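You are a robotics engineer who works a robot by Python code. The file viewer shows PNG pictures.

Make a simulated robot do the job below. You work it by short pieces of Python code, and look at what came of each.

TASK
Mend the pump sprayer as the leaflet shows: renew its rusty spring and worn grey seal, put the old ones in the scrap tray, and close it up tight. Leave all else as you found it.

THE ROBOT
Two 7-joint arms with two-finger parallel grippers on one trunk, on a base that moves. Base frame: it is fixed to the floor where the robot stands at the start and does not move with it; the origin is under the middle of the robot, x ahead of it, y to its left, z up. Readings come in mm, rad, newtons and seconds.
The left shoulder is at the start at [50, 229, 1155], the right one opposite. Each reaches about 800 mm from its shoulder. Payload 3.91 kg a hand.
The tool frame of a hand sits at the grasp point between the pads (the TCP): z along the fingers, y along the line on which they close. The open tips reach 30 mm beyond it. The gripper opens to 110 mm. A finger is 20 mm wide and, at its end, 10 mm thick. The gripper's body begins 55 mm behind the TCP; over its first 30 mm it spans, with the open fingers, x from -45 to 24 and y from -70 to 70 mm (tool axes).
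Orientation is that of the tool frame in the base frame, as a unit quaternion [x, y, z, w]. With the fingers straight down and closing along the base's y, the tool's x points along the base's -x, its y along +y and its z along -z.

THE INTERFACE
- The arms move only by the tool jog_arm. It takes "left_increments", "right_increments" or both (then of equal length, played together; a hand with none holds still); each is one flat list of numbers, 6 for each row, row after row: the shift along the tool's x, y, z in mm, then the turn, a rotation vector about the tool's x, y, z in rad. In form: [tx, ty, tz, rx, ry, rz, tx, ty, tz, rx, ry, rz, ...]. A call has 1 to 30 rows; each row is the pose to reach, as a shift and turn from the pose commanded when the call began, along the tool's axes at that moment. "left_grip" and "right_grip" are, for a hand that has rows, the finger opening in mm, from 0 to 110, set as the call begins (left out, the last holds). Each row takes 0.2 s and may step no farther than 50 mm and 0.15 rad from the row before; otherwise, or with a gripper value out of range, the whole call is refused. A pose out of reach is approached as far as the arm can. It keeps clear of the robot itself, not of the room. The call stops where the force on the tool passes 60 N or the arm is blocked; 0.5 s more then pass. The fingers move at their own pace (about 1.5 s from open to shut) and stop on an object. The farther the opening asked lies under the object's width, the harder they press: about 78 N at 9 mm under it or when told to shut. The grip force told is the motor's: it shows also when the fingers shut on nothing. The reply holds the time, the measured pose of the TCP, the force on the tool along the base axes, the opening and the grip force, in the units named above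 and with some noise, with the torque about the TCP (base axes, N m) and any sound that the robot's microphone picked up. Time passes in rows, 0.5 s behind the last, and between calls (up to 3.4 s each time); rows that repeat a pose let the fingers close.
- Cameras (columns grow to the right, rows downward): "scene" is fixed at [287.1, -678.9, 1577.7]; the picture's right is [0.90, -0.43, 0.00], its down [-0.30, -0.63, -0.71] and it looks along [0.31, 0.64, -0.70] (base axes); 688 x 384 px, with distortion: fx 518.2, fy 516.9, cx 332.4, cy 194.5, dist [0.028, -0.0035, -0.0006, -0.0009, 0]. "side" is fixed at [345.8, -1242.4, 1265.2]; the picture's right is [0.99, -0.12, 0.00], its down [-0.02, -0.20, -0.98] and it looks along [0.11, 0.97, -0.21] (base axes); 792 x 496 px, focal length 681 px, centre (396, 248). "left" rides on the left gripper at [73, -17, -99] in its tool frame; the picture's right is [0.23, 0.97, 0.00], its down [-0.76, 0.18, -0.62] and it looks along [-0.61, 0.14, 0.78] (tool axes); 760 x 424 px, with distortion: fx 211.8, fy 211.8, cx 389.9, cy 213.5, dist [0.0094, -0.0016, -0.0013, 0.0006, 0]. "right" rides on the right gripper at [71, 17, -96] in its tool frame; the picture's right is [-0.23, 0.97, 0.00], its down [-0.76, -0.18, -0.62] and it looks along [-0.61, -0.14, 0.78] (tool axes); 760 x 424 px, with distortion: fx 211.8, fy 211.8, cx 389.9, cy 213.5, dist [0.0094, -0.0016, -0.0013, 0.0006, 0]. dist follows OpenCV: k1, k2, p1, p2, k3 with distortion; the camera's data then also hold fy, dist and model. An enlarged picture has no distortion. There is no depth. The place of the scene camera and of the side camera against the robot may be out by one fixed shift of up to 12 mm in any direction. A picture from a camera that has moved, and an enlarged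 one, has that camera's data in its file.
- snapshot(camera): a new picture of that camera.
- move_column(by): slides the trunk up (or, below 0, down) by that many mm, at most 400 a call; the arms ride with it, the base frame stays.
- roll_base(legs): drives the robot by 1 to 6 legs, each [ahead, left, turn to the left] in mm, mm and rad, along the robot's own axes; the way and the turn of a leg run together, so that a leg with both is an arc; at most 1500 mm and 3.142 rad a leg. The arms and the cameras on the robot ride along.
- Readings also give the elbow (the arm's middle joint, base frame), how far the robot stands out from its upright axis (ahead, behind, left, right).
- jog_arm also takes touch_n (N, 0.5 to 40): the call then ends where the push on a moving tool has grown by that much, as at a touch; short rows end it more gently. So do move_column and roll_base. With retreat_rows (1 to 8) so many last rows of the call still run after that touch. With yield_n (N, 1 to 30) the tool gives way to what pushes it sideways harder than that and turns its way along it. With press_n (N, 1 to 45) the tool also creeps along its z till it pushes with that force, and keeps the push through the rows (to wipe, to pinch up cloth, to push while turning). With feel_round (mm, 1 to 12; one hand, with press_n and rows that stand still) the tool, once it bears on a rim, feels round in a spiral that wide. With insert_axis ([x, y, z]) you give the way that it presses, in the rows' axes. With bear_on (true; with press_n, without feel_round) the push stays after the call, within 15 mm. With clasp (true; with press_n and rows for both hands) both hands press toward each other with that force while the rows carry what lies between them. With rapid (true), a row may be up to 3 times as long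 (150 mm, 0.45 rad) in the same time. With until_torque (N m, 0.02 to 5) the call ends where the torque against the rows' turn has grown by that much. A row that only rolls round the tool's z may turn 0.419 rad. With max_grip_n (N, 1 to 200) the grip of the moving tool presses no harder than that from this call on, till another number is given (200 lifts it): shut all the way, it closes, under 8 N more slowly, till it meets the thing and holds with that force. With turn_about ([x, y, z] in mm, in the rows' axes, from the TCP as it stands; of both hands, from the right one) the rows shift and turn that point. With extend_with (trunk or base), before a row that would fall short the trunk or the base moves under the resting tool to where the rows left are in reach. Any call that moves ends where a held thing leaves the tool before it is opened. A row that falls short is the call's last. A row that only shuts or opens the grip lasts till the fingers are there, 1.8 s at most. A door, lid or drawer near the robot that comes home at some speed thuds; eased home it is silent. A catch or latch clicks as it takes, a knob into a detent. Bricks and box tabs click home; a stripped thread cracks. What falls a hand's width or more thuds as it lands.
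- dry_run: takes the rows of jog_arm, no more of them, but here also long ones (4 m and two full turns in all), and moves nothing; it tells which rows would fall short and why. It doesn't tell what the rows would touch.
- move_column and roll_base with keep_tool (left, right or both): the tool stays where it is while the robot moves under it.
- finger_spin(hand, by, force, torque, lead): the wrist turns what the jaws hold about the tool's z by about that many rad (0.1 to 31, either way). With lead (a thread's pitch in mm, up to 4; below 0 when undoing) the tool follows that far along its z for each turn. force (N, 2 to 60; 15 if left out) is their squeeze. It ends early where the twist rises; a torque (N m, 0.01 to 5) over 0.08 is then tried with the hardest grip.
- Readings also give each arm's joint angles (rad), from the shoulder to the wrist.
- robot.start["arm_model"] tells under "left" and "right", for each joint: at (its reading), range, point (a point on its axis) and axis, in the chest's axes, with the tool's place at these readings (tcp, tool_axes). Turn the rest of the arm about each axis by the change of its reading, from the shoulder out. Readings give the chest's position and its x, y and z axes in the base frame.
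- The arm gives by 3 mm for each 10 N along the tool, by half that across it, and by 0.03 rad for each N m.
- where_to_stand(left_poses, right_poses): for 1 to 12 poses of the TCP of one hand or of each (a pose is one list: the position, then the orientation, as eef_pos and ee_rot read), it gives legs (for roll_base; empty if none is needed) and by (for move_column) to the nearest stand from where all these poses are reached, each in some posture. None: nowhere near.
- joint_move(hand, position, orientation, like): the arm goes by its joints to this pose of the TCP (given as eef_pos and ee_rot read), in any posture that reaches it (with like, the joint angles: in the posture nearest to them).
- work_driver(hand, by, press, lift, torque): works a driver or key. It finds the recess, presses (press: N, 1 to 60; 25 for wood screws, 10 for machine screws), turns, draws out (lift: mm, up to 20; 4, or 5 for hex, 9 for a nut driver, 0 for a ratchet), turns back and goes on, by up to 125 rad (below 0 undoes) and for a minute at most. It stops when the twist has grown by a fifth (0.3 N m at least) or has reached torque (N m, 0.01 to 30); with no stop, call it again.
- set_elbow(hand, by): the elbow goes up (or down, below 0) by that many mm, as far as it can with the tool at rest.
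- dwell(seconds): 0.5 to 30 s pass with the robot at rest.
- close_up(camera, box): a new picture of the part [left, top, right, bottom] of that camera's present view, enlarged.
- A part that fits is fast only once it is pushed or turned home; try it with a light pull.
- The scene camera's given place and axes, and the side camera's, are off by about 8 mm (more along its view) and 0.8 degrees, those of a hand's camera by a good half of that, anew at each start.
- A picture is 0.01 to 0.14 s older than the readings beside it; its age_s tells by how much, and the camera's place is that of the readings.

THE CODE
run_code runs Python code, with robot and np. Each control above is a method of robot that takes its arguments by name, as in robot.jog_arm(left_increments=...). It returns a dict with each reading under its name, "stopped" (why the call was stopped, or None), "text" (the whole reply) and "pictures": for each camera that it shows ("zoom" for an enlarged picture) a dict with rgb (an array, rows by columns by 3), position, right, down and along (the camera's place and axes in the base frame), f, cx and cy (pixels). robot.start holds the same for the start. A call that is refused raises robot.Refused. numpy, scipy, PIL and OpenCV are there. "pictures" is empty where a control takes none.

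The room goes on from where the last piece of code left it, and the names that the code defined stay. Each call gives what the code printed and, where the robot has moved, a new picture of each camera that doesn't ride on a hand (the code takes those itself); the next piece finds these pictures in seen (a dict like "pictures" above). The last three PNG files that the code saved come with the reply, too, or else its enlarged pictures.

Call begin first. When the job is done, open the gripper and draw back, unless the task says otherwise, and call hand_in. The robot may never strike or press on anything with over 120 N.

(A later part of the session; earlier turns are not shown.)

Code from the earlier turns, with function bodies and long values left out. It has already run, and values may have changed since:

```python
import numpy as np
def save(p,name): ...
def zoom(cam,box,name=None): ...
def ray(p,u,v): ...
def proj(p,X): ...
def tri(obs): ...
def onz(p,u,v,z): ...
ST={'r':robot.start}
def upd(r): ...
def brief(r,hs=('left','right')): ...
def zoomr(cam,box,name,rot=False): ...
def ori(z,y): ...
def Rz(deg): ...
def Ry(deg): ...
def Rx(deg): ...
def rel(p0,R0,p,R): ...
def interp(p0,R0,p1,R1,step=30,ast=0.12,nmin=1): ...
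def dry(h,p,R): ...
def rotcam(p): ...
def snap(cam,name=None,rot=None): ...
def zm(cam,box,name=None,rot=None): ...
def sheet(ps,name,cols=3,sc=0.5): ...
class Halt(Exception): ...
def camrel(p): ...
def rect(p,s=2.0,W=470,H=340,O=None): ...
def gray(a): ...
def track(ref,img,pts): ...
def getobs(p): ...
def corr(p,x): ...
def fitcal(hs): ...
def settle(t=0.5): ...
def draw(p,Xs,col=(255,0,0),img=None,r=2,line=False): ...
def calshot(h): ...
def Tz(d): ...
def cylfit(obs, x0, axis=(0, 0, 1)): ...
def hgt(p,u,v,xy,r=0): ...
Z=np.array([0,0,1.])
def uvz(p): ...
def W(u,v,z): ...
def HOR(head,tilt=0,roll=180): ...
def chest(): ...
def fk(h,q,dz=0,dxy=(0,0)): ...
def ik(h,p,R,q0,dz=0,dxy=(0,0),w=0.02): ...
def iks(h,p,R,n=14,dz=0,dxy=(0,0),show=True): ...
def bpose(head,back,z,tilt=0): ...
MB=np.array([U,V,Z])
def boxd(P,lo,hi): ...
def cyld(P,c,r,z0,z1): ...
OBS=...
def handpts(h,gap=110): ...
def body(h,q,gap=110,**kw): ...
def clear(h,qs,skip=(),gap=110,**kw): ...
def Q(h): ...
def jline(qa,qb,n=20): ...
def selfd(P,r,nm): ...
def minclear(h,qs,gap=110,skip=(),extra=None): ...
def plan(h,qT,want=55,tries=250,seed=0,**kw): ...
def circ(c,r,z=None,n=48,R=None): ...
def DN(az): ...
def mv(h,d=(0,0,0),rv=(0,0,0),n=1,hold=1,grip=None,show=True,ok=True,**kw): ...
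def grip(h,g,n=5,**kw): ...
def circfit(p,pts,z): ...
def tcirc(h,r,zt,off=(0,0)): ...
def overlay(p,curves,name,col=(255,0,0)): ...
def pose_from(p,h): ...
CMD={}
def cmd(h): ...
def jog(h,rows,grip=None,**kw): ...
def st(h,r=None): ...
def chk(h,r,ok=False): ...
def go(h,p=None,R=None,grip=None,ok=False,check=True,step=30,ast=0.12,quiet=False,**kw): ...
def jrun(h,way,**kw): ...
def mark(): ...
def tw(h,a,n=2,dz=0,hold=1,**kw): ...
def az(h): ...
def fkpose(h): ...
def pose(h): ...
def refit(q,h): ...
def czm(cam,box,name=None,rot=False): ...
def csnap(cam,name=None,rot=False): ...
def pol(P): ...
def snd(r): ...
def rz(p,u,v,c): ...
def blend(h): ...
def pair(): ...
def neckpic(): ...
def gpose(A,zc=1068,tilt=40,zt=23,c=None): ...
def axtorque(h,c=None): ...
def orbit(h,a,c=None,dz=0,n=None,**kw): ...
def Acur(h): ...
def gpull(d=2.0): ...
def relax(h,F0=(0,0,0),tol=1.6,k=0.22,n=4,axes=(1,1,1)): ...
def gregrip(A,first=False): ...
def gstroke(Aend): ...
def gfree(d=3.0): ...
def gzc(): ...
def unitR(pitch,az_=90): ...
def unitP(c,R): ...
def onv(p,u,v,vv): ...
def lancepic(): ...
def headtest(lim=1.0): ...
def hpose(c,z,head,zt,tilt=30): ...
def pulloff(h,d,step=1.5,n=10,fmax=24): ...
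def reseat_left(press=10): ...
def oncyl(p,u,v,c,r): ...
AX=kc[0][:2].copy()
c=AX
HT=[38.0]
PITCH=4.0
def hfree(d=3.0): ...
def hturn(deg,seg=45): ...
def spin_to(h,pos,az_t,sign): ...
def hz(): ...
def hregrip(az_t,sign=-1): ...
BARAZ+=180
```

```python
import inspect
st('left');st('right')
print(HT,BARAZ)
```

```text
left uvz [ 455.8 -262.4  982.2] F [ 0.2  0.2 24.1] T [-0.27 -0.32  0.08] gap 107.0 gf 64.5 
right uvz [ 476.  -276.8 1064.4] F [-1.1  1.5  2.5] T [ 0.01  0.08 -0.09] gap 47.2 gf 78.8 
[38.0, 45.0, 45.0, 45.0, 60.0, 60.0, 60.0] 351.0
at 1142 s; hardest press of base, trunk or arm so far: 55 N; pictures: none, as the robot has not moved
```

```python
hregrip(-9); hturn(180,60); BARAZ=(BARAZ+180)%360; print(hfree()); st('left')
czm('scene',[330,60,530,260],'a.png')
```

```text
right uvz [ 476.  -276.8 1063.9] F [-0.3  0.4  0.9] T [ 0.01 -0.01  0.01] gap 62.2 gf 0.0 
right uvz [ 471.7 -274.  1126.6] err [-0.8  0.8  0.7] ang 0.005 F [-0.1  0.   0.2] gap 62.2 gf 0.1 elb [ 316. -529. 1325.] 
right uvz [ 471.4 -275.1 1064.7] err [-1.  -0.3  0.8] ang 0.008 F [-0.1 -0.2 -0.1] gap 62.2 gf 0.0 elb [ 332. -535. 1295.] 
right uvz [ 471.4 -275.1 1064.6] F [-0.4 -0.6  0. ] T [-0.04 -0.02  0.  ] gap 46.7 gf 77.5 
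[-0.  -1.3 -0. ]
  turned 413 az 50.9 T -0.08 F [ 2.4 -3.2  2.3] z 1065.3 j7 0.267
  turned 473 az 110.9 T -0.11 F [ 3.9  1.2 -0.3] z 1065.9 j7 -0.761
  turned 533 az 170.8 T -0.06 F [ 3.4  4.4 -0.1] z 1067.3 j7 -1.796
  pull -0.02 -6.26 dz 0.0 
False
left uvz [ 455.1 -262.9  982. ] F [-1.1 -0.1 24. ] T [-0.22 -0.31  0.02] gap 106.9 gf 64.0
at 1172 s; hardest press of base, trunk or arm so far: 55 N; pictures: scene, side, a.png
```

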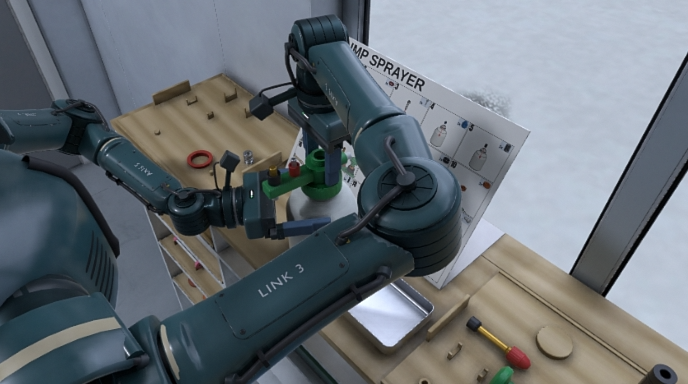

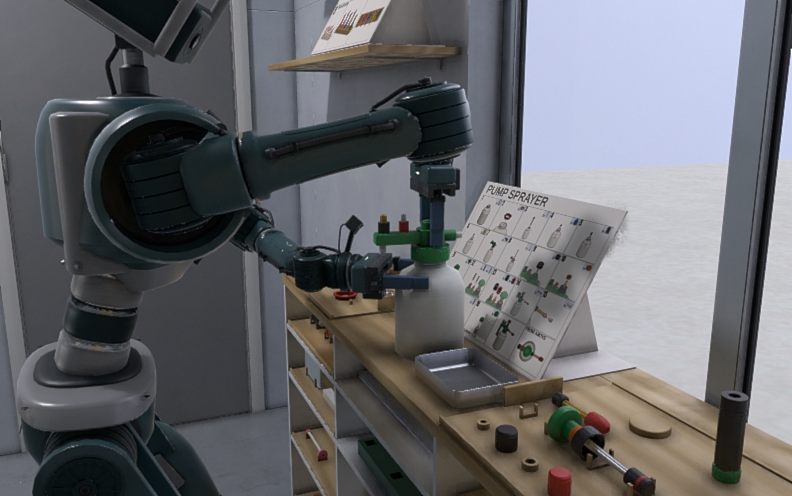

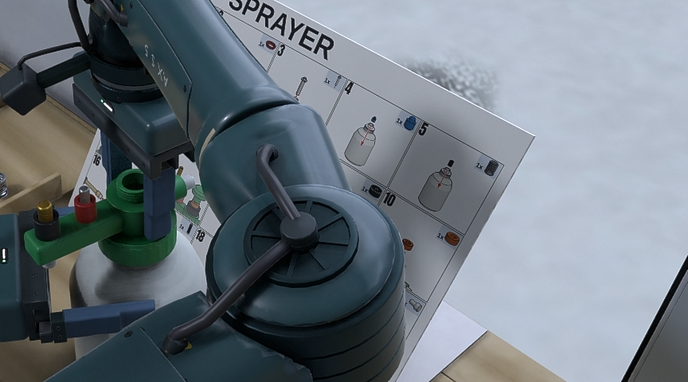

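```python
hregrip(-9)
for k in range(3):
    hturn(60,60); BARAZ=(BARAZ+60)%360
    if hfree(): break
st('left'); print(sum(HT),BARAZ)
```

```text
right uvz [ 474.4 -277.4 1066.3] F [0.5 0.2 0.3] T [-0.01 -0.04 -0.02] gap 61.7 gf 0.0 
right uvz [ 471.5 -273.7 1128.2] err [-0.9  1.1  0.3] ang 0.008 F [0.2 0.  0.1] gap 61.7 gf 0.1 elb [ 314. -526. 1338.] 
right uvz [ 472.6 -274.6 1064.8] err [ 0.2  0.2 -1.2] ang 0.006 F [ 0.3 -0.1 -0.5] gap 61.7 gf 0.0 elb [ 323. -527. 1310.] 
right uvz [ 473.5 -275.3 1064.7] F [-0.4 -2.4  0.1] T [ 0.   -0.02  0.02] gap 46.7 gf 78.1 
[-0.3 -1.   0.2]
  turned 593 az 50.8 T -0.06 F [ 0.8 -3.8 -0.8] z 1065.3 j7 0.257
  pull -0.84 -6.75 dz 0.1 
  turned 653 az 110.9 T -0.1 F [ 5.5 -0.7 -1.2] z 1066.1 j7 -0.768
  pull -0.31 -6.96 dz 0.0 
  turned 713 az 171.1 T -0.07 F [ 3.5  2.7 -0.8] z 1067.0 j7 -1.803
  pull 0.62 -8.13 dz 0.1 
left uvz [ 454.9 -262.6  982.4] F [ 0.1  1.4 24. ] T [-0.29 -0.26 -0.02] gap 106.9 gf 63.7 
713.0 351.0
at 1210 s; hardest press of base, trunk or arm so far: 55 N; pictures: scene, side
```

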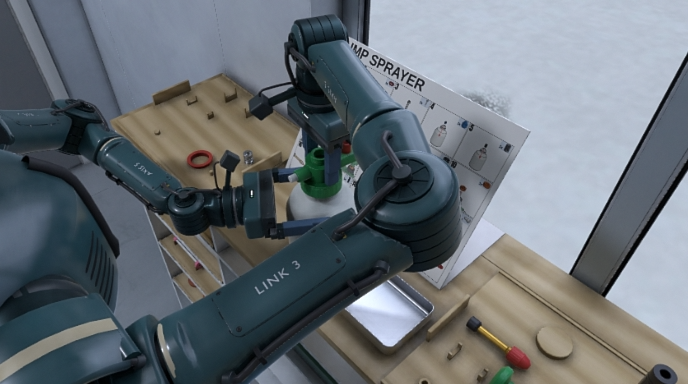

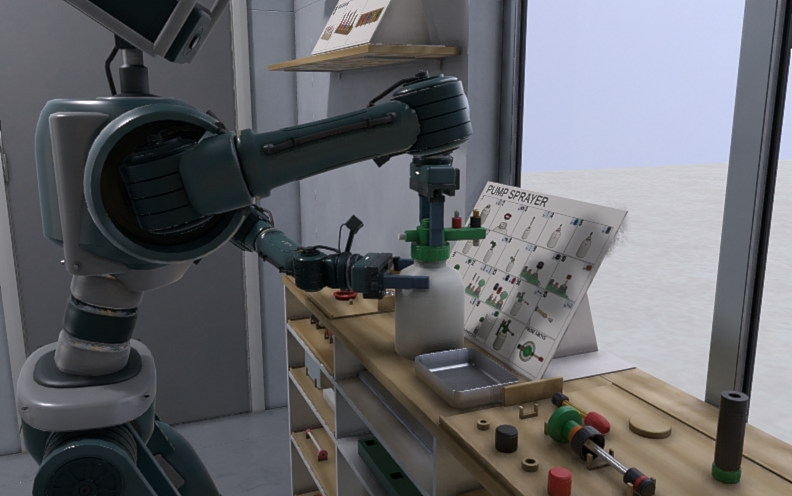

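```python
import PIL.Image as Im
p1=neckpic(); Im.fromarray(p1['rgb']).save('a.png')
hregrip(-9)
for k in range(3):
    hturn(60,60); BARAZ=(BARAZ+60)%360
    if hfree(): break
st('left'); print(sum(HT),BARAZ)
p2=neckpic(); Im.fromarray(p2['rgb']).save('b.png')
```

```text
right uvz [ 475.  -276.  1066.6] F [-0.2 -0.2  0. ] T [-0.02 -0.04 -0.01] gap 62.3 gf 0.1 
right uvz [ 472.  -273.7 1130.3] err [-0.4  1.   0.4] ang 0.007 F [0.1 0.2 0.2] gap 62.3 gf 0.1 elb [ 304. -521. 1345.] 
right uvz [ 472.  -274.7 1068.8] err [-0.5  0.   0.9] ang 0.004 F [-0.2 -0.1 -0.3] gap 62.3 gf 0.0 elb [ 320. -524. 1324.] 
right uvz [ 471.9 -275.  1068.8] F [-0.3 -1.4  0.4] T [-0.03  0.01  0.01] gap 46.9 gf 78.0 
[ 0.2 -1.   0.3]
  turned 773 az 50.8 T -0.06 F [-0.6 -3.9  2.6] z 1068.9 j7 0.234
  pull 0.49 -8.12 dz 0.1 
  turned 833 az 110.5 T -0.08 F [ 4.4 -2.9 -4.9] z 1070.5 j7 -0.773
  pull -0.19 -4.74 dz -0.0 
  turned 893 az 170.9 T -0.06 F [5.9 2.  1.6] z 1070.9 j7 -1.808
  pull 0.23 -7.53 dz 0.4 
left uvz [ 454.8 -263.   982.4] F [ 0.  -0.6 24.4] T [-0.24 -0.29  0.06] gap 106.9 gf 63.3 
893.0 171.0
at 1251 s; hardest press of base, trunk or arm so far: 55 N; pictures: scene, side, a.png, b.png
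```

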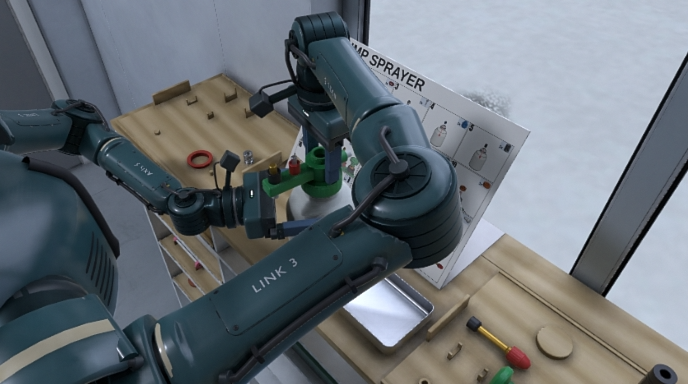

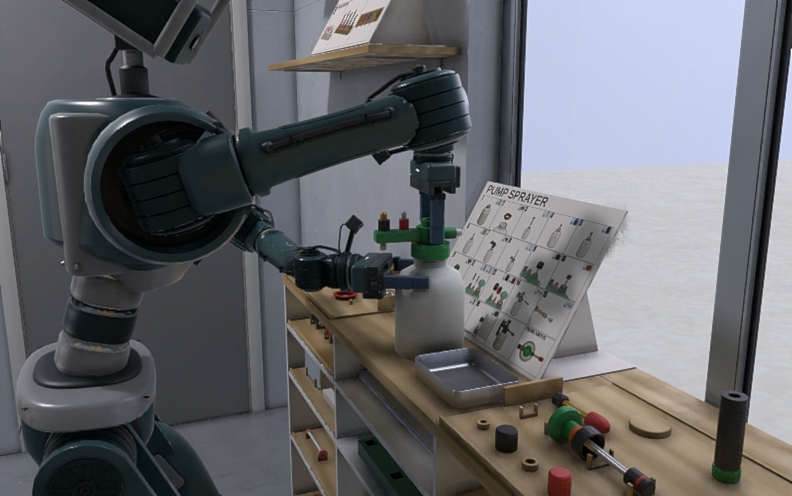

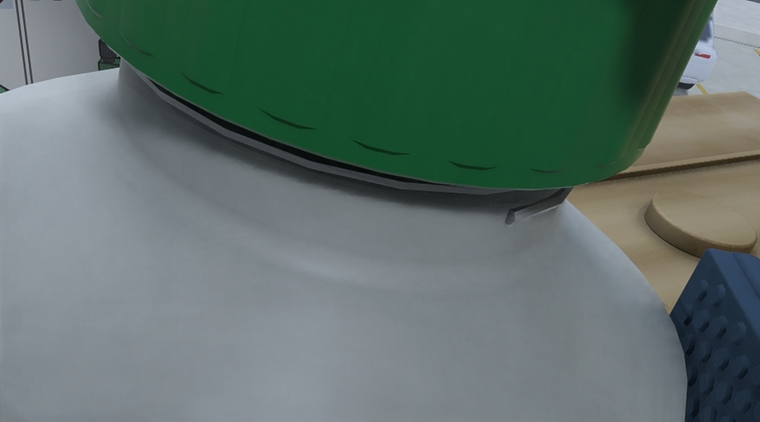

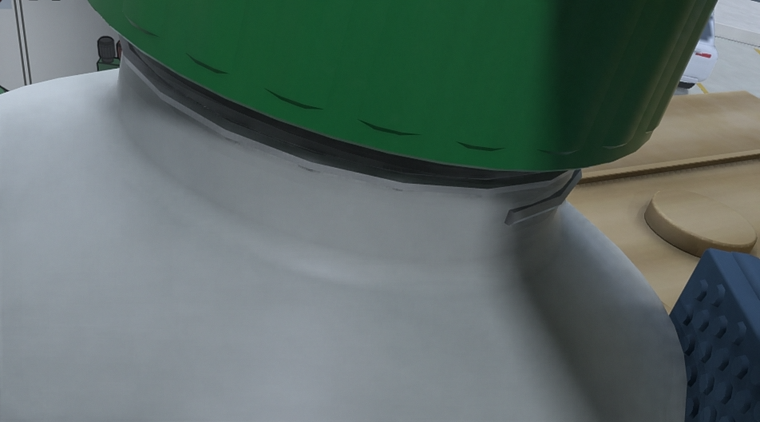

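```python
def hfree(d=3.0):
    f0=ST['r']['right_mean force'][2]; z0=pose('right')[0][2]
    mv('right',Z*d,n=2,show=False); settle(); f=ST['r']['right_mean force'][2]; z1=pose('right')[0][2]
    free=(f>-3.2 and z1-z0>1.5)
    print('  pull',f0,f,'dz',round(z1-z0,1),'FREE' if free else '')
    if not free: mv('right',-Z*d,n=2,show=False); settle()
    return free
hregrip(-9)
for k in range(4):
    hturn(45,60); BARAZ=(BARAZ+45)%360
    if hfree(): break
st('left'); print(sum(HT),BARAZ)
p2=neckpic(); Im.fromarray(p2['rgb']).save('b.png')
```

```text
right uvz [ 476.6 -277.  1070.7] F [-0.3  0.8 -0.1] T [-0.01 -0.01  0.  ] gap 62.0 gf 0.2 
right uvz [ 470.4 -273.4 1131.6] err [-2.1  1.4 -0.3] ang 0.005 F [-0.7  0.1 -0.4] gap 62.0 gf 0.1 elb [ 296. -517. 1358.] 
right uvz [ 472.6 -273.6 1069.9] err [0.2 1.2 0. ] ang 0.007 F [0.2 0.2 0.1] gap 62.0 gf 0.0 elb [ 313. -515. 1333.] 
right uvz [ 472.7 -274.9 1070.1] F [-0.6 -2.7  0.2] T [-0.05 -0.02  0.  ] gap 46.8 gf 78.0 
[-0.2 -0.9 -0.1]
  turned 938 az 36.2 T 0.0 F [-0.4 -3.7  1.1] z 1070.0 j7 0.45
  pull 1.11 -1.74 dz 2.0 FREE
left uvz [ 454.9 -262.7  982.5] F [-0.7  0.9 24.4] T [-0.28 -0.28  0.03] gap 106.9 gf 62.8 
938.0 216.0
at 1272 s; hardest press of base, trunk or arm so far: 55 N; pictures: scene, side, b.png
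```

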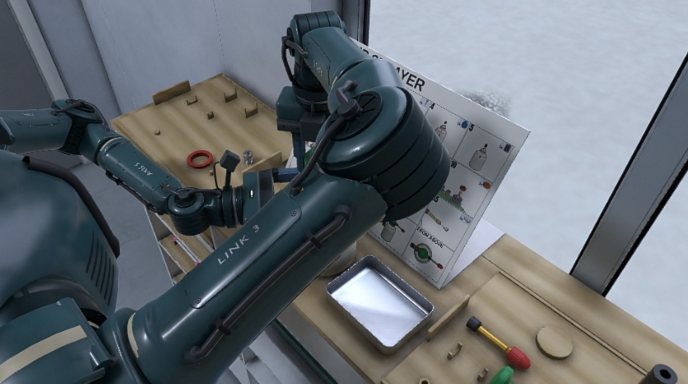

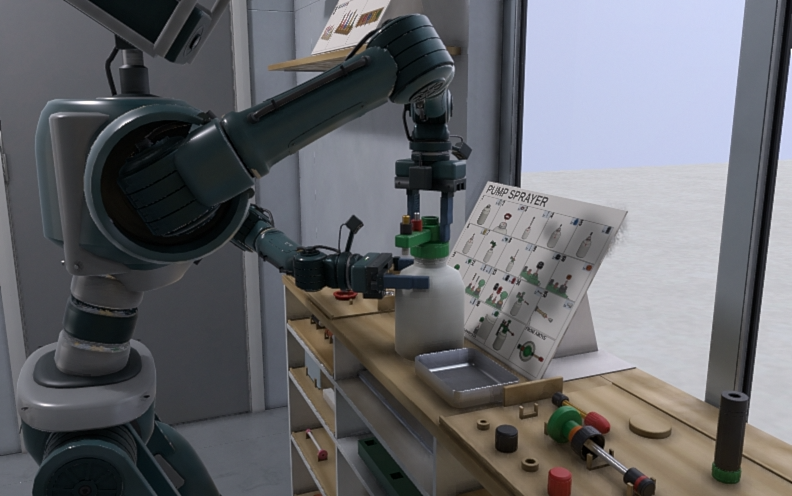

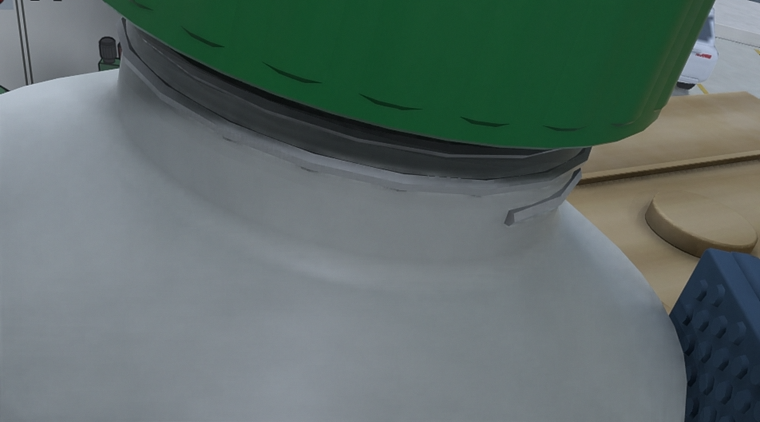

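```python
HOUT=pose('right'); HOUTQ=Q('right').copy(); print(uvz(HOUT[0]), az('right'))
for k in range(4):
    mv('right',Z*5,n=2,show=False); settle(); st('right')
    if np.linalg.norm(ST['r']['right_mean force'][:2])>2.5: relax('right',axes=(1,1,0))
p=czm('left',[290,70,520,225],'a.png')
p=czm('side',[370,190,490,290],'b.png')
```

```text
[ 473.2 -274.3 1072. ] 36.2
right uvz [ 472.8 -274.3 1077. ] F [ 0.4 -0.9 -1.4] T [ 0.01 -0.05 -0.02] gap 46.8 gf 78.0 
right uvz [ 473.  -273.3 1082.7] F [ 0.1 -0.3 -1.7] T [ 0.05 -0.02  0.02] gap 46.8 gf 77.7 
right uvz [ 472.9 -274.5 1086.2] F [-0.3  0.3 -1.6] T [ 0.04 -0.    0.01] gap 46.8 gf 77.8 
right uvz [ 472.5 -274.7 1093. ] F [ 0.2 -0.1 -1.8] T [ 0.01 -0.06  0.  ] gap 46.8 gf 77.9
at 1277 s; hardest press of base, trunk or arm so far: 55 N; pictures: scene, side, a.png, b.png
```

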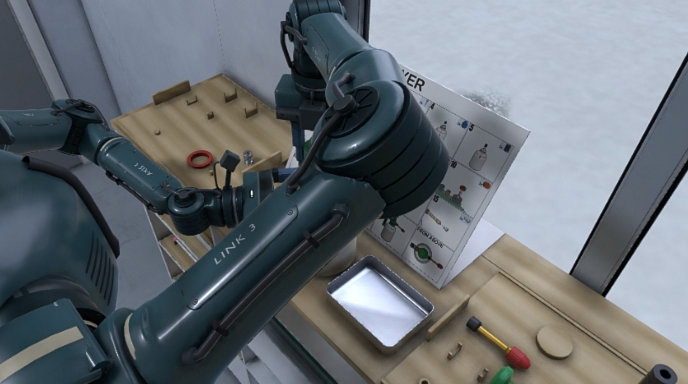

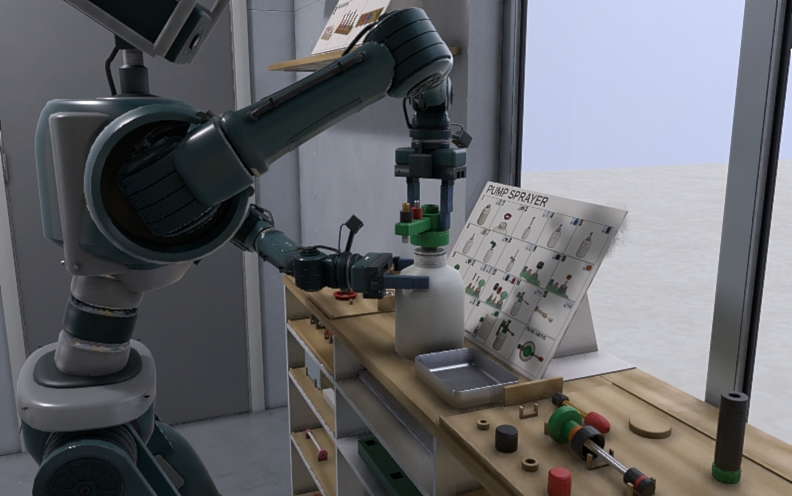

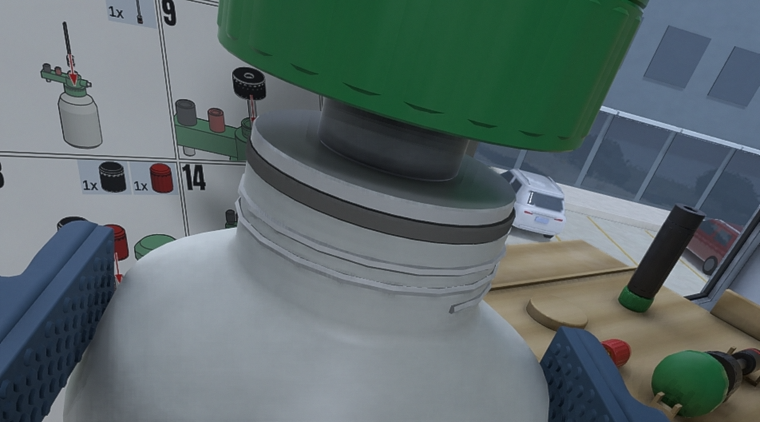

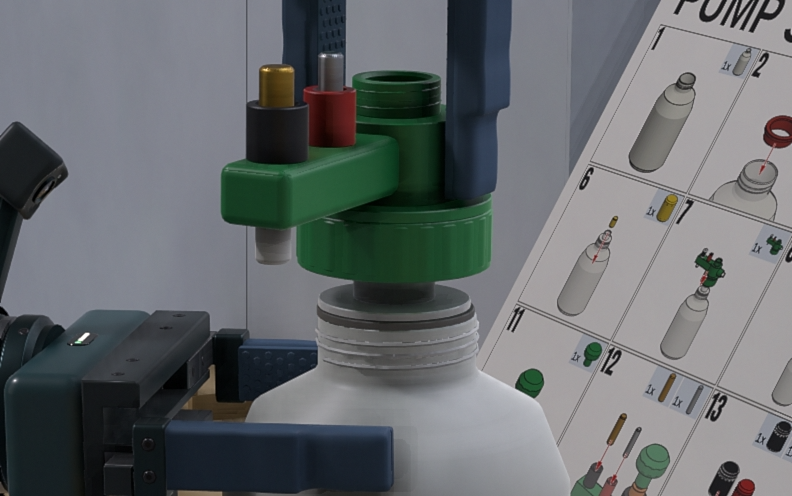

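```python
print(OBS)
p0=pose('right')[0]
go('right',p0+Z*28,DN(36),step=8)
Ts=[]
for k in range(6): r=settle(); Ts.append(MB@np.array(r['right_wrist_torque']))
print('T',np.mean(Ts,0).round(3),uvz(r['right_mean force']))
go('right',W(480,-400,1125),DN(100),step=20,ast=0.1)
go('right',W(500,-600,1100),DN(180),step=20,ast=0.1)
print(Q('right'))
csnap('right','a.png')
czm('left',[290,70,520,225],'b.png')
```

```text
{'bench': <function <lambda> at 0x7ff6b0be80e0>, 'shelf': <function <lambda> at 0x7ff6b0be8180>, 'wall': <function <lambda> at 0x7ff6b0be8220>, 'window': <function <lambda> at 0x7ff6b0be82c0>, 'leaflet': <function <lambda> at 0x7ff6b0be8360>, 'tray': <function <lambda> at 0x7ff6b0be8400>, 'bottle': <function <lambda> at 0x7ff6b0be84a0>, 'head': <function <lambda> at 0x7ff6b0bea3e0>, 'parts': <function <lambda> at 0x7ff6b08139c0>, 'handle': <function <lambda> at 0x7ff6b0beab60>}
right uvz [ 473.1 -273.  1121.5] err [0.6 1.7 0.5] ang 0.005 F [ 0.1 -0.2 -1.4] gap 46.8 gf 78.6 elb [ 313. -522. 1333.] 
T [ 0.028 -0.027 -0.002] [ 0.5 -0.4 -1.4]
right uvz [ 479.4 -398.5 1125.5] err [-0.6  1.5  0.5] ang 0.004 F [-0.2  0.2 -1.4] gap 46.8 gf 77.9 elb [ 294. -628. 1304.] 
right uvz [ 499.9 -599.4 1097.2] err [-0.1  0.6 -2.8] ang 0.001 F [-0.1  0.1 -1. ] gap 46.8 gf 77.9 elb [ 230. -728. 1250.] 
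[ 1.965  0.942 -1.803  1.47  -1.353  1.686 -2.634]
at 1289 s; hardest press of base, trunk or arm so far: 55 N; pictures: scene, side, a.png, b.png
```

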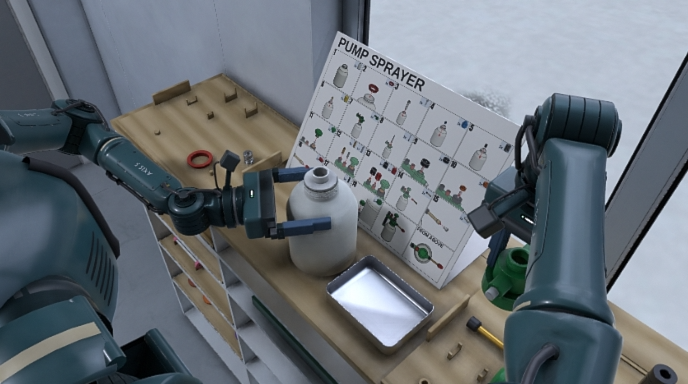

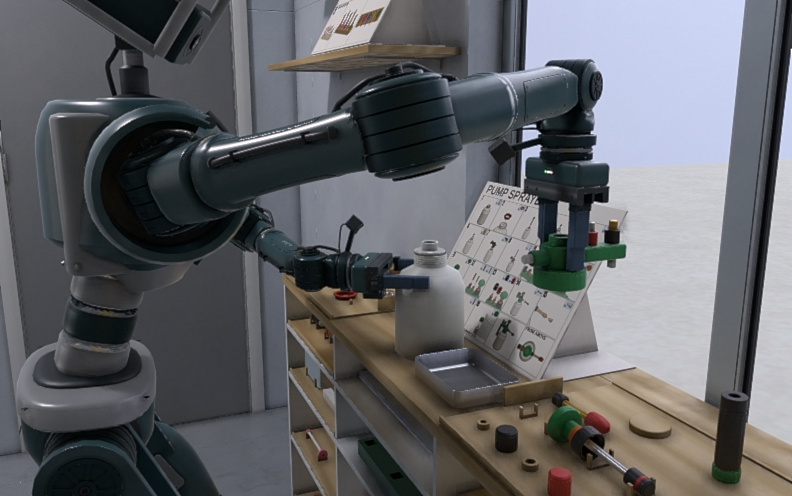

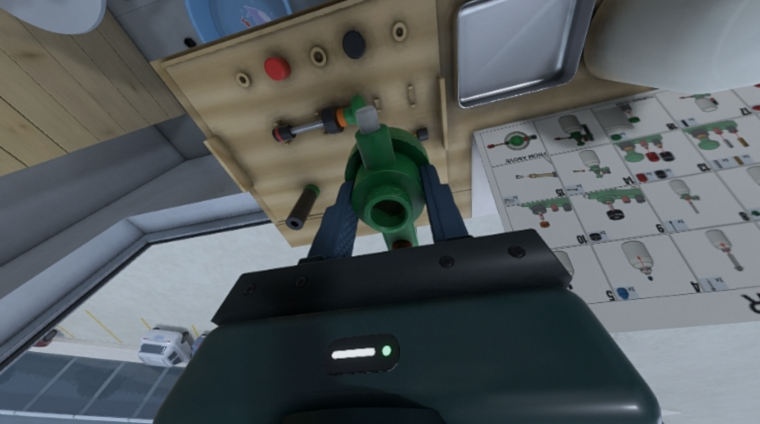

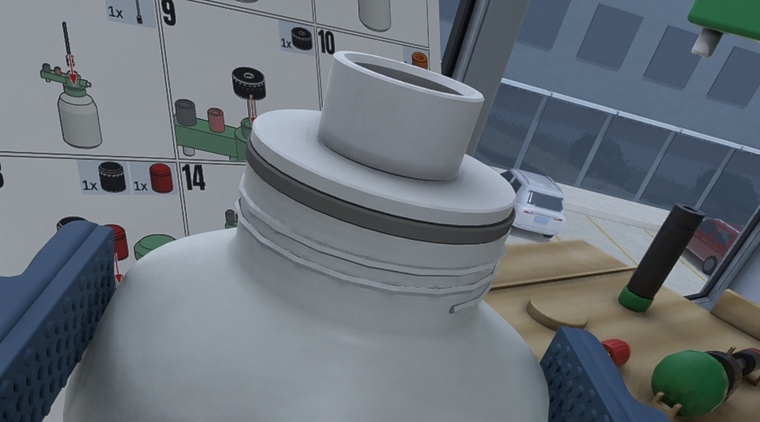

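```python
go('right',W(613,-658,1010),DN(170),step=20,ast=0.1)
go('right',W(660,-658,960),DN(170),step=15,ast=0.1)
print(Q('right'))
pa=csnap('right')
c=proj(pa,W(613,-658,855)); print(c)
c=np.ravel(c)
pz=czm('right',[int(c[0]-70),int(c[1]-39),int(c[0]+70),int(c[1]+39)],'a.png')
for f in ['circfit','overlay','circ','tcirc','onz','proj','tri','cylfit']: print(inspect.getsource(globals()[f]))
```

```text
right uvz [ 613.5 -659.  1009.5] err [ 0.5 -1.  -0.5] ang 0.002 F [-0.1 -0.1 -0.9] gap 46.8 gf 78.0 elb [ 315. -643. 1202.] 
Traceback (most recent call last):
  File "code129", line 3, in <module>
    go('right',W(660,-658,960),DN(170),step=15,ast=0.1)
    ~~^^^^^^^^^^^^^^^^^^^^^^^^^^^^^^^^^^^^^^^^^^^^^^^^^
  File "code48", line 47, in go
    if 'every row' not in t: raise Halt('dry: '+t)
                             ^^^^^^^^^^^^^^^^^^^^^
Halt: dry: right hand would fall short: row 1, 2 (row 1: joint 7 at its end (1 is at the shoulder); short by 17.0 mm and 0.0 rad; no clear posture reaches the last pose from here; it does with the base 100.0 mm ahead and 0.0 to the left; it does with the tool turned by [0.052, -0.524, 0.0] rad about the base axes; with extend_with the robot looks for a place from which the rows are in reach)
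at 1292 s; hardest press of base, trunk or arm so far: 55 N; pictures: scene, side
```

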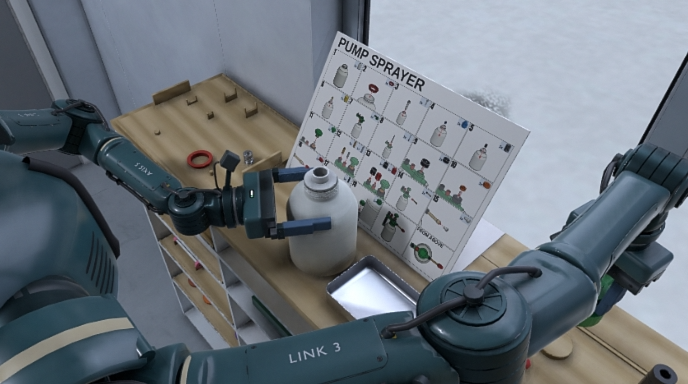

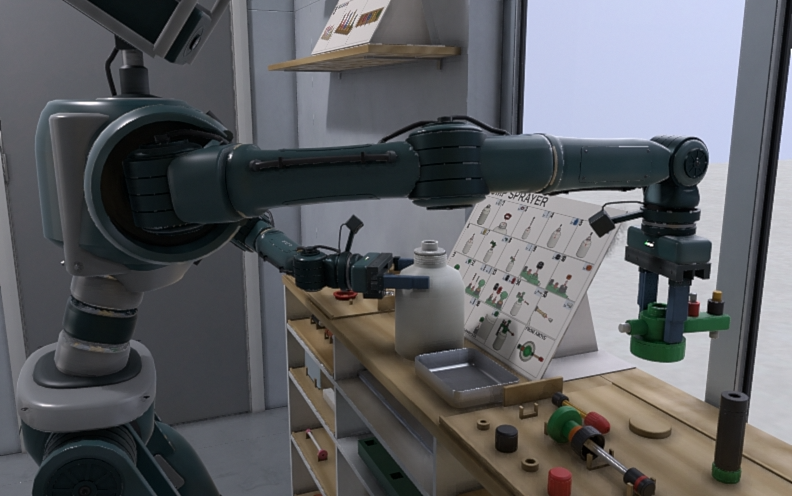

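```python
print(Q('right'))
go('right',W(613,-700,1000),DN(130),step=15,ast=0.1)
print(Q('right'))
pa=csnap('right')
c=np.ravel(proj(pa,W(613,-658,855))); print(c)
pz=czm('right',[int(c[0]-70),int(c[1]-39),int(c[0]+70),int(c[1]+39)],'a.png')
```

```text
[ 1.682  0.59  -1.808  0.625 -1.375  1.55  -2.951]
right uvz [ 613.  -700.5 1000.8] err [-0.  -0.5  0.8] ang 0.006 F [-0.2 -0.1 -1. ] gap 46.8 gf 78.6 elb [ 319. -632. 1194.] 
[ 1.642  0.548 -1.806  0.4   -1.363  1.555 -2.433]
[408.13273457  96.8493331 ]
at 1294 s; hardest press of base, trunk or arm so far: 55 N; pictures: scene, side, a.png
```

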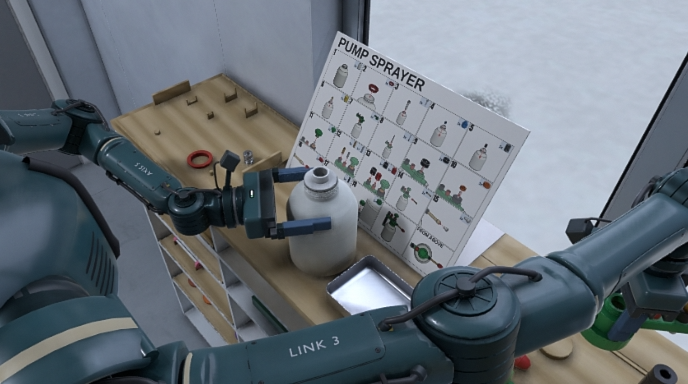

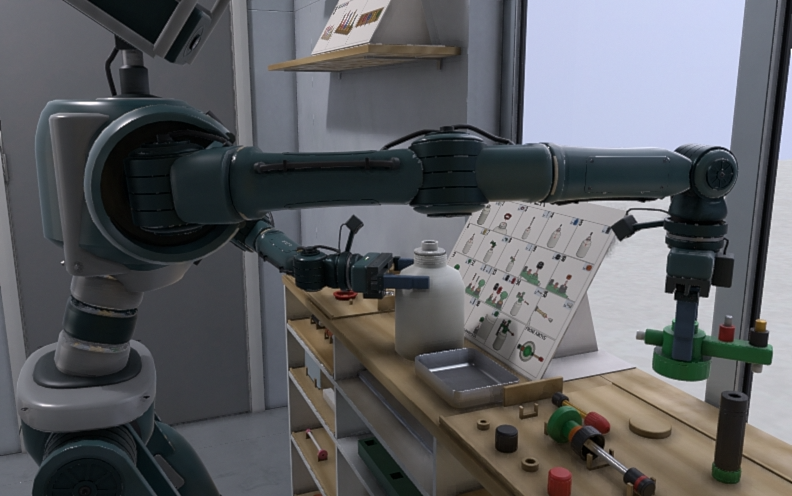

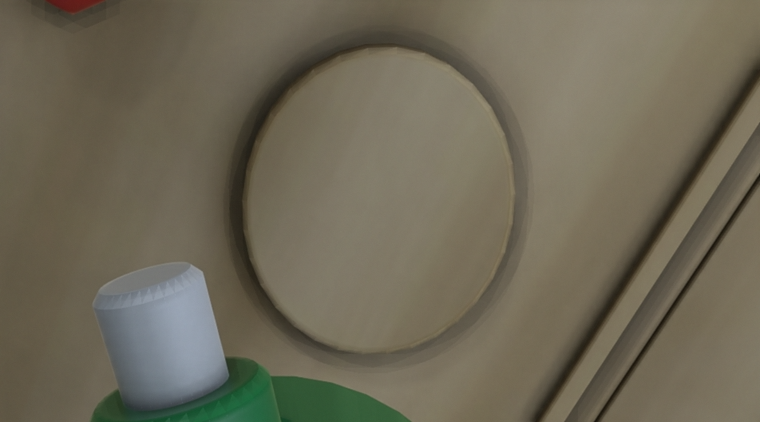

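```python
pts=[(383,45),(244,205),(514,195),(372,352),(290,90),(478,92),(280,305),(472,312)]
for z in (851,853,855): 
    x,e=circfit(pz,pts,z); print(z,uvz([x[0],x[1],z]),x[2],e)
PAD=circfit(pz,pts,853)[0][:2]
go('right',[*PAD,1000],DN(140),step=15,ast=0.1)
go('right',[*PAD,925],DN(140),step=15,ast=0.1,touch_n=4)
pa=czm('right',[330,110,470,250],'a.png')
ps=czm('side',[600,360,712,440],'b.png')
print(Q('right'))
```

```text
851 [ 613.1 -658.1  851. ] 26.9 0.8
853 [ 612.8 -657.9  853. ] 26.7 0.7
855 [ 612.5 -657.7  855. ] 26.5 0.7
right uvz [ 613.9 -657.8 1001.5] err [1.1 0.  1.5] ang 0.001 F [-0.1  0.3 -1. ] gap 46.8 gf 78.1 elb [ 317. -645. 1202.] 
right uvz [ 612.4 -657.1  924.5] err [-0.4  0.8 -0.5] ang 0.002 F [ 0.1  0.3 -1.2] gap 46.8 gf 78.6 elb [ 319. -643. 1165.] 
[ 1.564  0.581 -1.876  0.625 -1.321  1.388 -2.428]
at 1300 s; hardest press of base, trunk or arm so far: 55 N; pictures: scene, side, a.png, b.png
```

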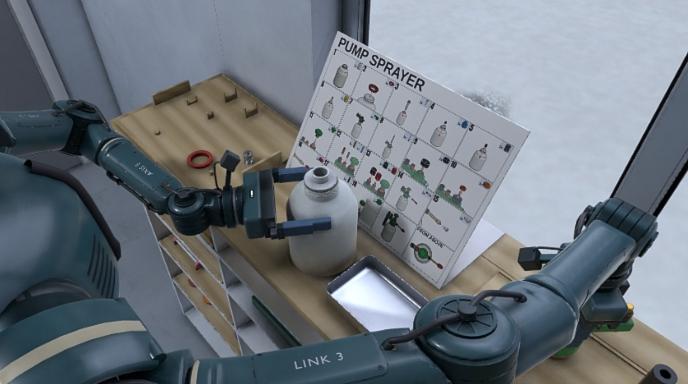

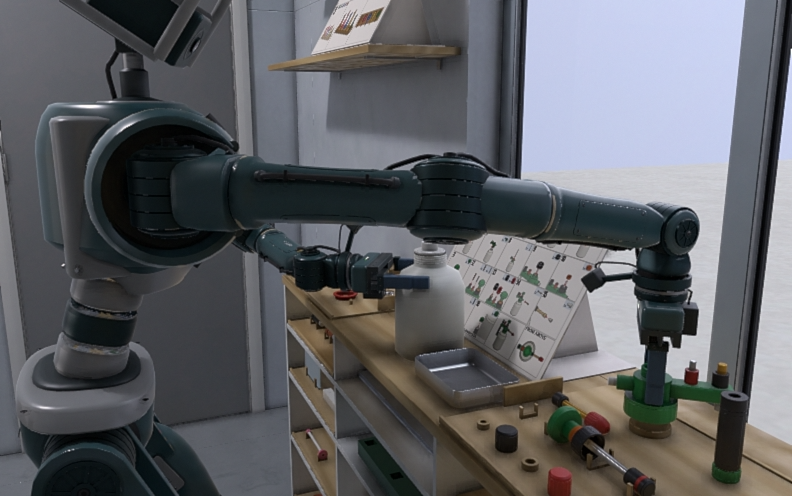

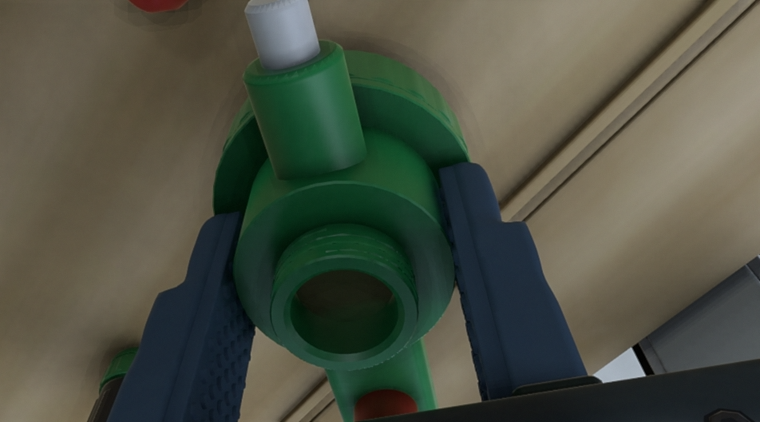

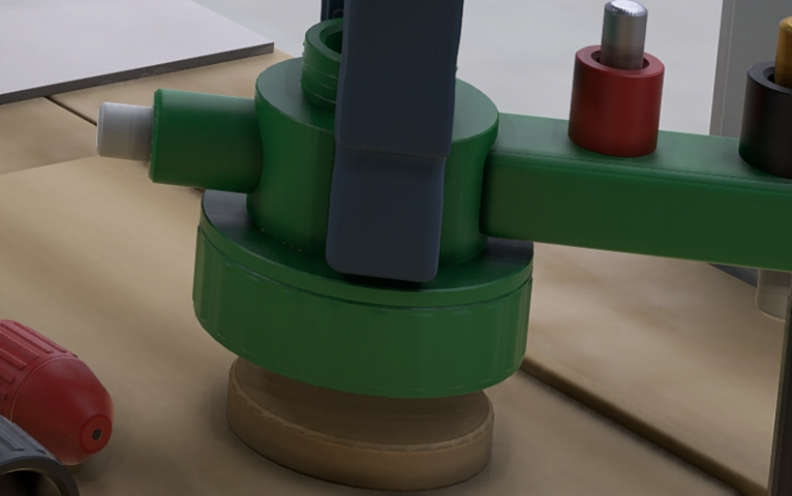

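```python
go('right',[*PAD,899],DN(140),step=2,touch_n=3,ok=True)
st('right')
ps=czm('side',[600,360,712,440],'b.png')
```

```text
right uvz [ 615.2 -656.6  903. ] err [2.4 1.3 4. ] ang 0.001 F [-1.4 -0.3  1.2] gap 46.8 gf 78.1 elb [ 322. -635. 1152.] STOP stopped in row 14 (right hand): the force on the tool changed by as much as was 
right uvz [ 615.2 -656.6  903. ] F [-1.4 -0.3  1.2] T [-0.03  0.04  0.03] gap 46.8 gf 78.1
at 1304 s; hardest press of base, trunk or arm so far: 55 N; pictures: scene, side, b.png
```

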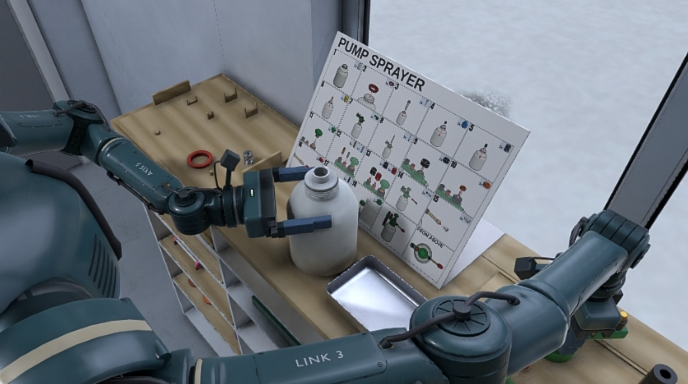

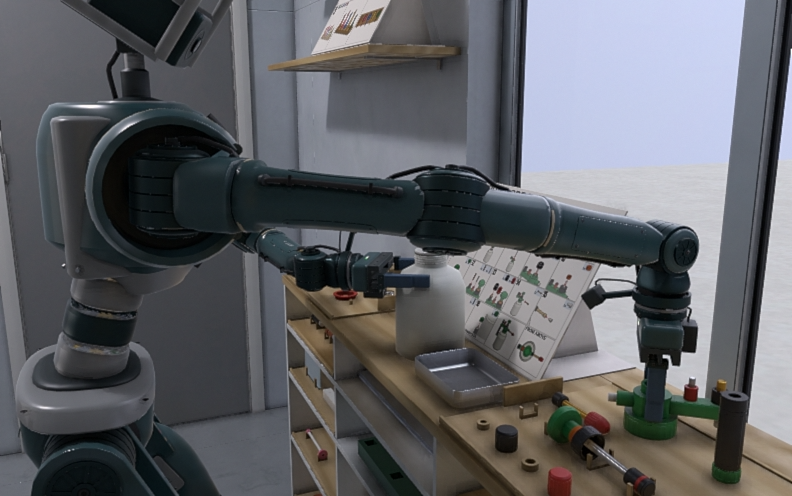

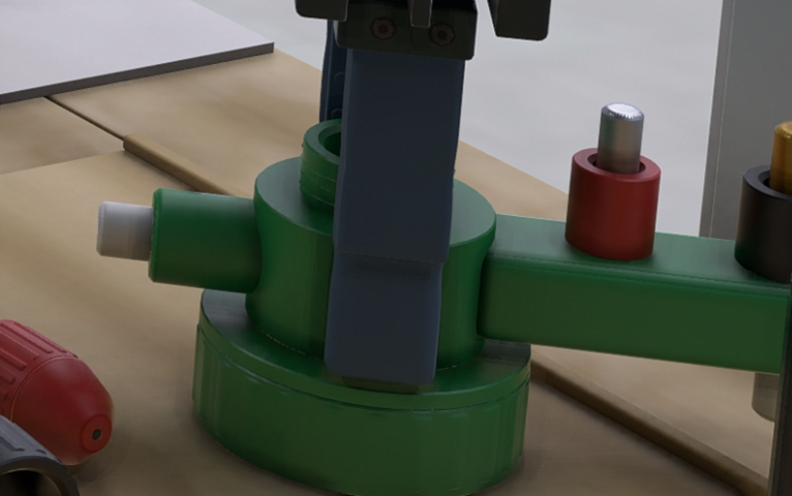

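```python
HEADLAY=pose('right'); HEADQ=Q('right').copy()
grip('right',64,n=5); CMD.pop('right',None)
ps=czm('side',[600,360,712,440],'b.png')
go('right',HEADLAY[0]+Z*110,DN(140),step=12)
go('right',W(500,-480,1110),DN(140),step=25)
st('left')
```

```text
right uvz [ 613.3 -657.8  902. ] F [-0.1 -0.   0.1] T [ 0.   -0.03 -0.06] gap 64.1 gf 0.0 
right uvz [ 614.1 -656.2 1013.6] err [-1.   0.3  0.6] ang 0.002 F [-0.   0.  -0.2] gap 64.1 gf 0.1 elb [ 314. -644. 1204.] 
right uvz [ 500.  -479.1 1109. ] err [ 0.   0.9 -1. ] ang 0.002 F [ 0.  -0.1 -0.1] gap 64.1 gf 0.1 elb [ 276. -674. 1269.] 
left uvz [ 457.2 -263.   984.7] F [ 0.2 -0.1  5. ] T [-0.14 -0.01 -0.01] gap 105.4 gf 68.0
at 1312 s; hardest press of base, trunk or arm so far: 55 N; pictures: scene, side, b.png
```

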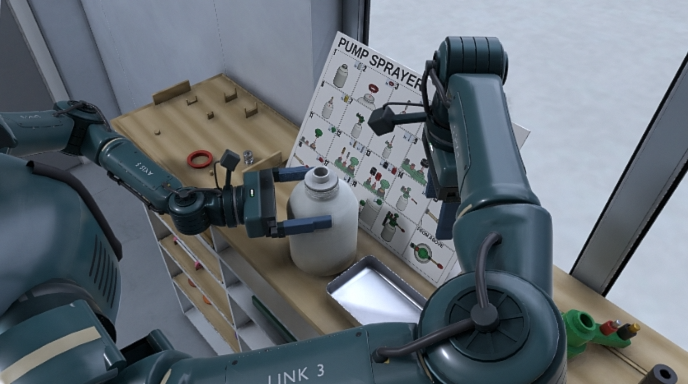

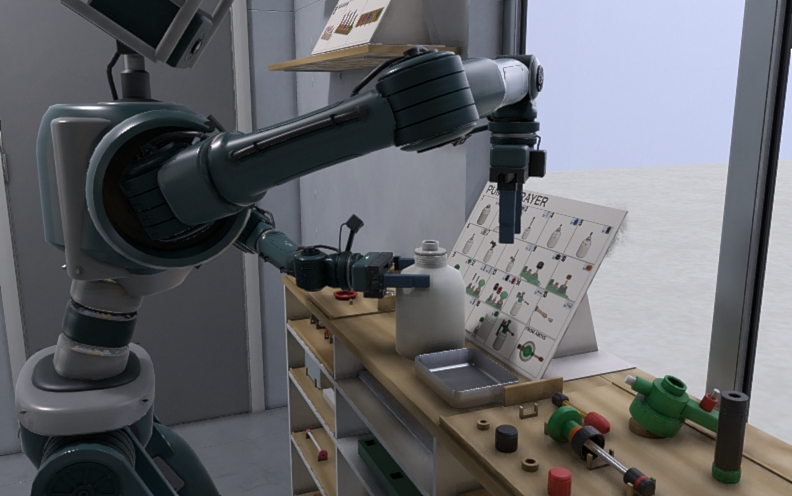

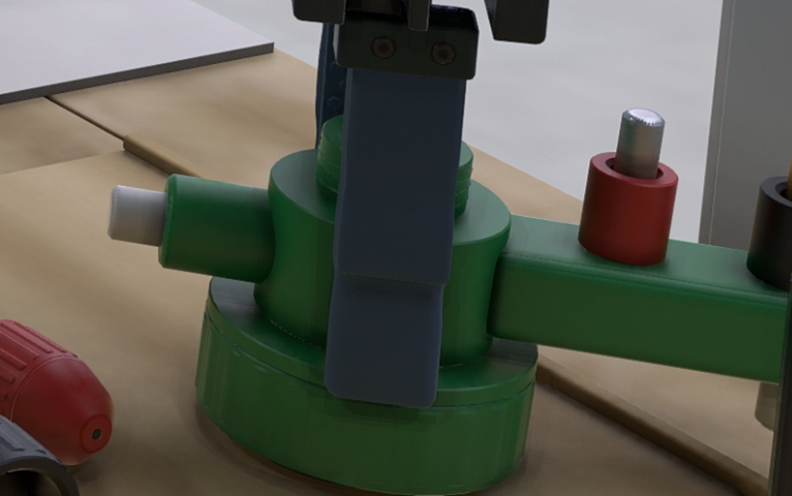

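```python
ps=czm('side',[610,350,750,450],'a.png')
pc=czm('scene',[540,285,668,375],'b.png')
pr=csnap('right','c.png')
```

```text
at 1312 s; hardest press of base, trunk or arm so far: 55 N; pictures: a.png, b.png, c.png
```

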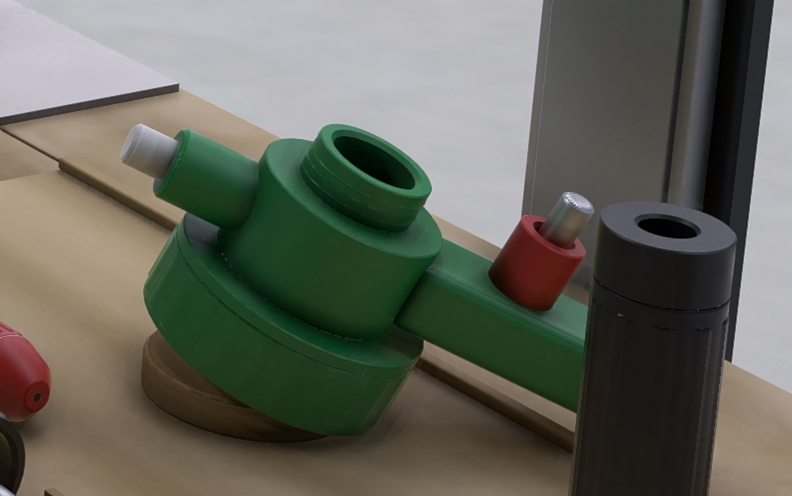

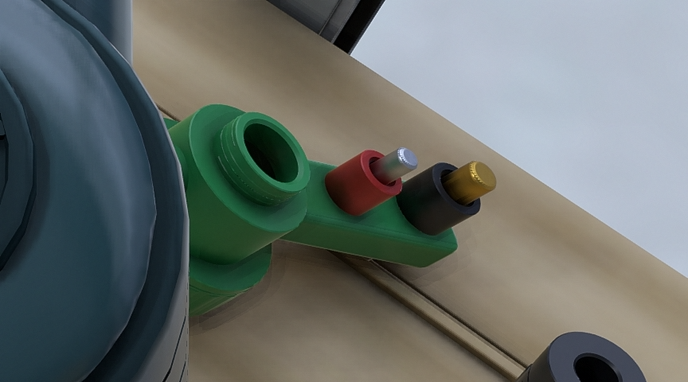

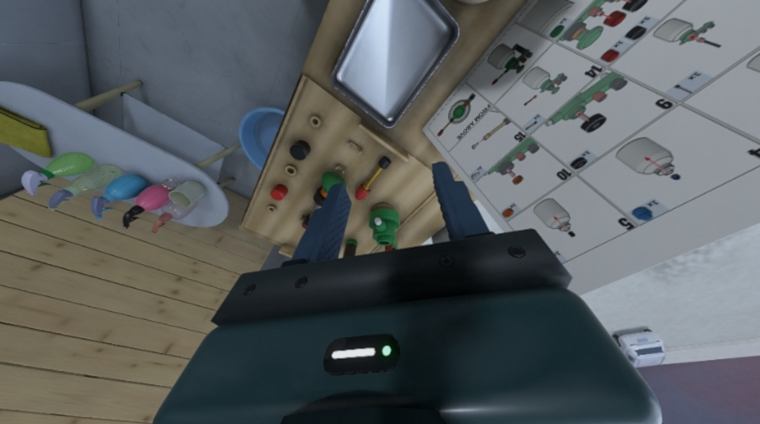

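```python
print(robot.start['arm_model']['right']['range'])
R=DN(120)
cam=np.array([71,17,-96.])
p=np.array([*AX,1205])-R.apply(cam)
print(uvz(p))
go('right',p,R,step=25)
pa=csnap('right'); print(uvz(pa['position']))
c=np.ravel(proj(pa,[*AX,1020])); print(c)
pz=czm('right',[int(c[0]-90),max(0,int(c[1]-50)),int(c[0]+90),max(0,int(c[1]-50))+100],'a.png')
c=np.ravel(proj(pa,[*AX,960]))
pz2=czm('right',[int(c[0]-45),max(0,int(c[1]-25)),int(c[0]+45),max(0,int(c[1]-25))+50],'b.png')
pl=czm('left',[290,70,520,225],'c.png')
```

```text
[[-1.15192, 2.96706], [-0.40143, 2.56563], [-2.56563, 2.56563], [0.03491, 2.51327], [-2.86234, 2.86234], [-2.00713, 2.00713], [-3.00197, 3.00197]]
[ 493.2 -344.8 1109. ]
right uvz [ 494.6 -346.  1111.5] err [ 1.4 -1.2  2.5] ang 0.003 F [-0.  -0.3 -0.1] gap 64.1 gf 0.0 elb [ 317. -588. 1293.] 
[ 472.8 -267.8 1220.4]
[388.16684798  55.31502523]
at 1314 s; hardest press of base, trunk or arm so far: 55 N; pictures: scene, side, a.png, b.png, c.png
```

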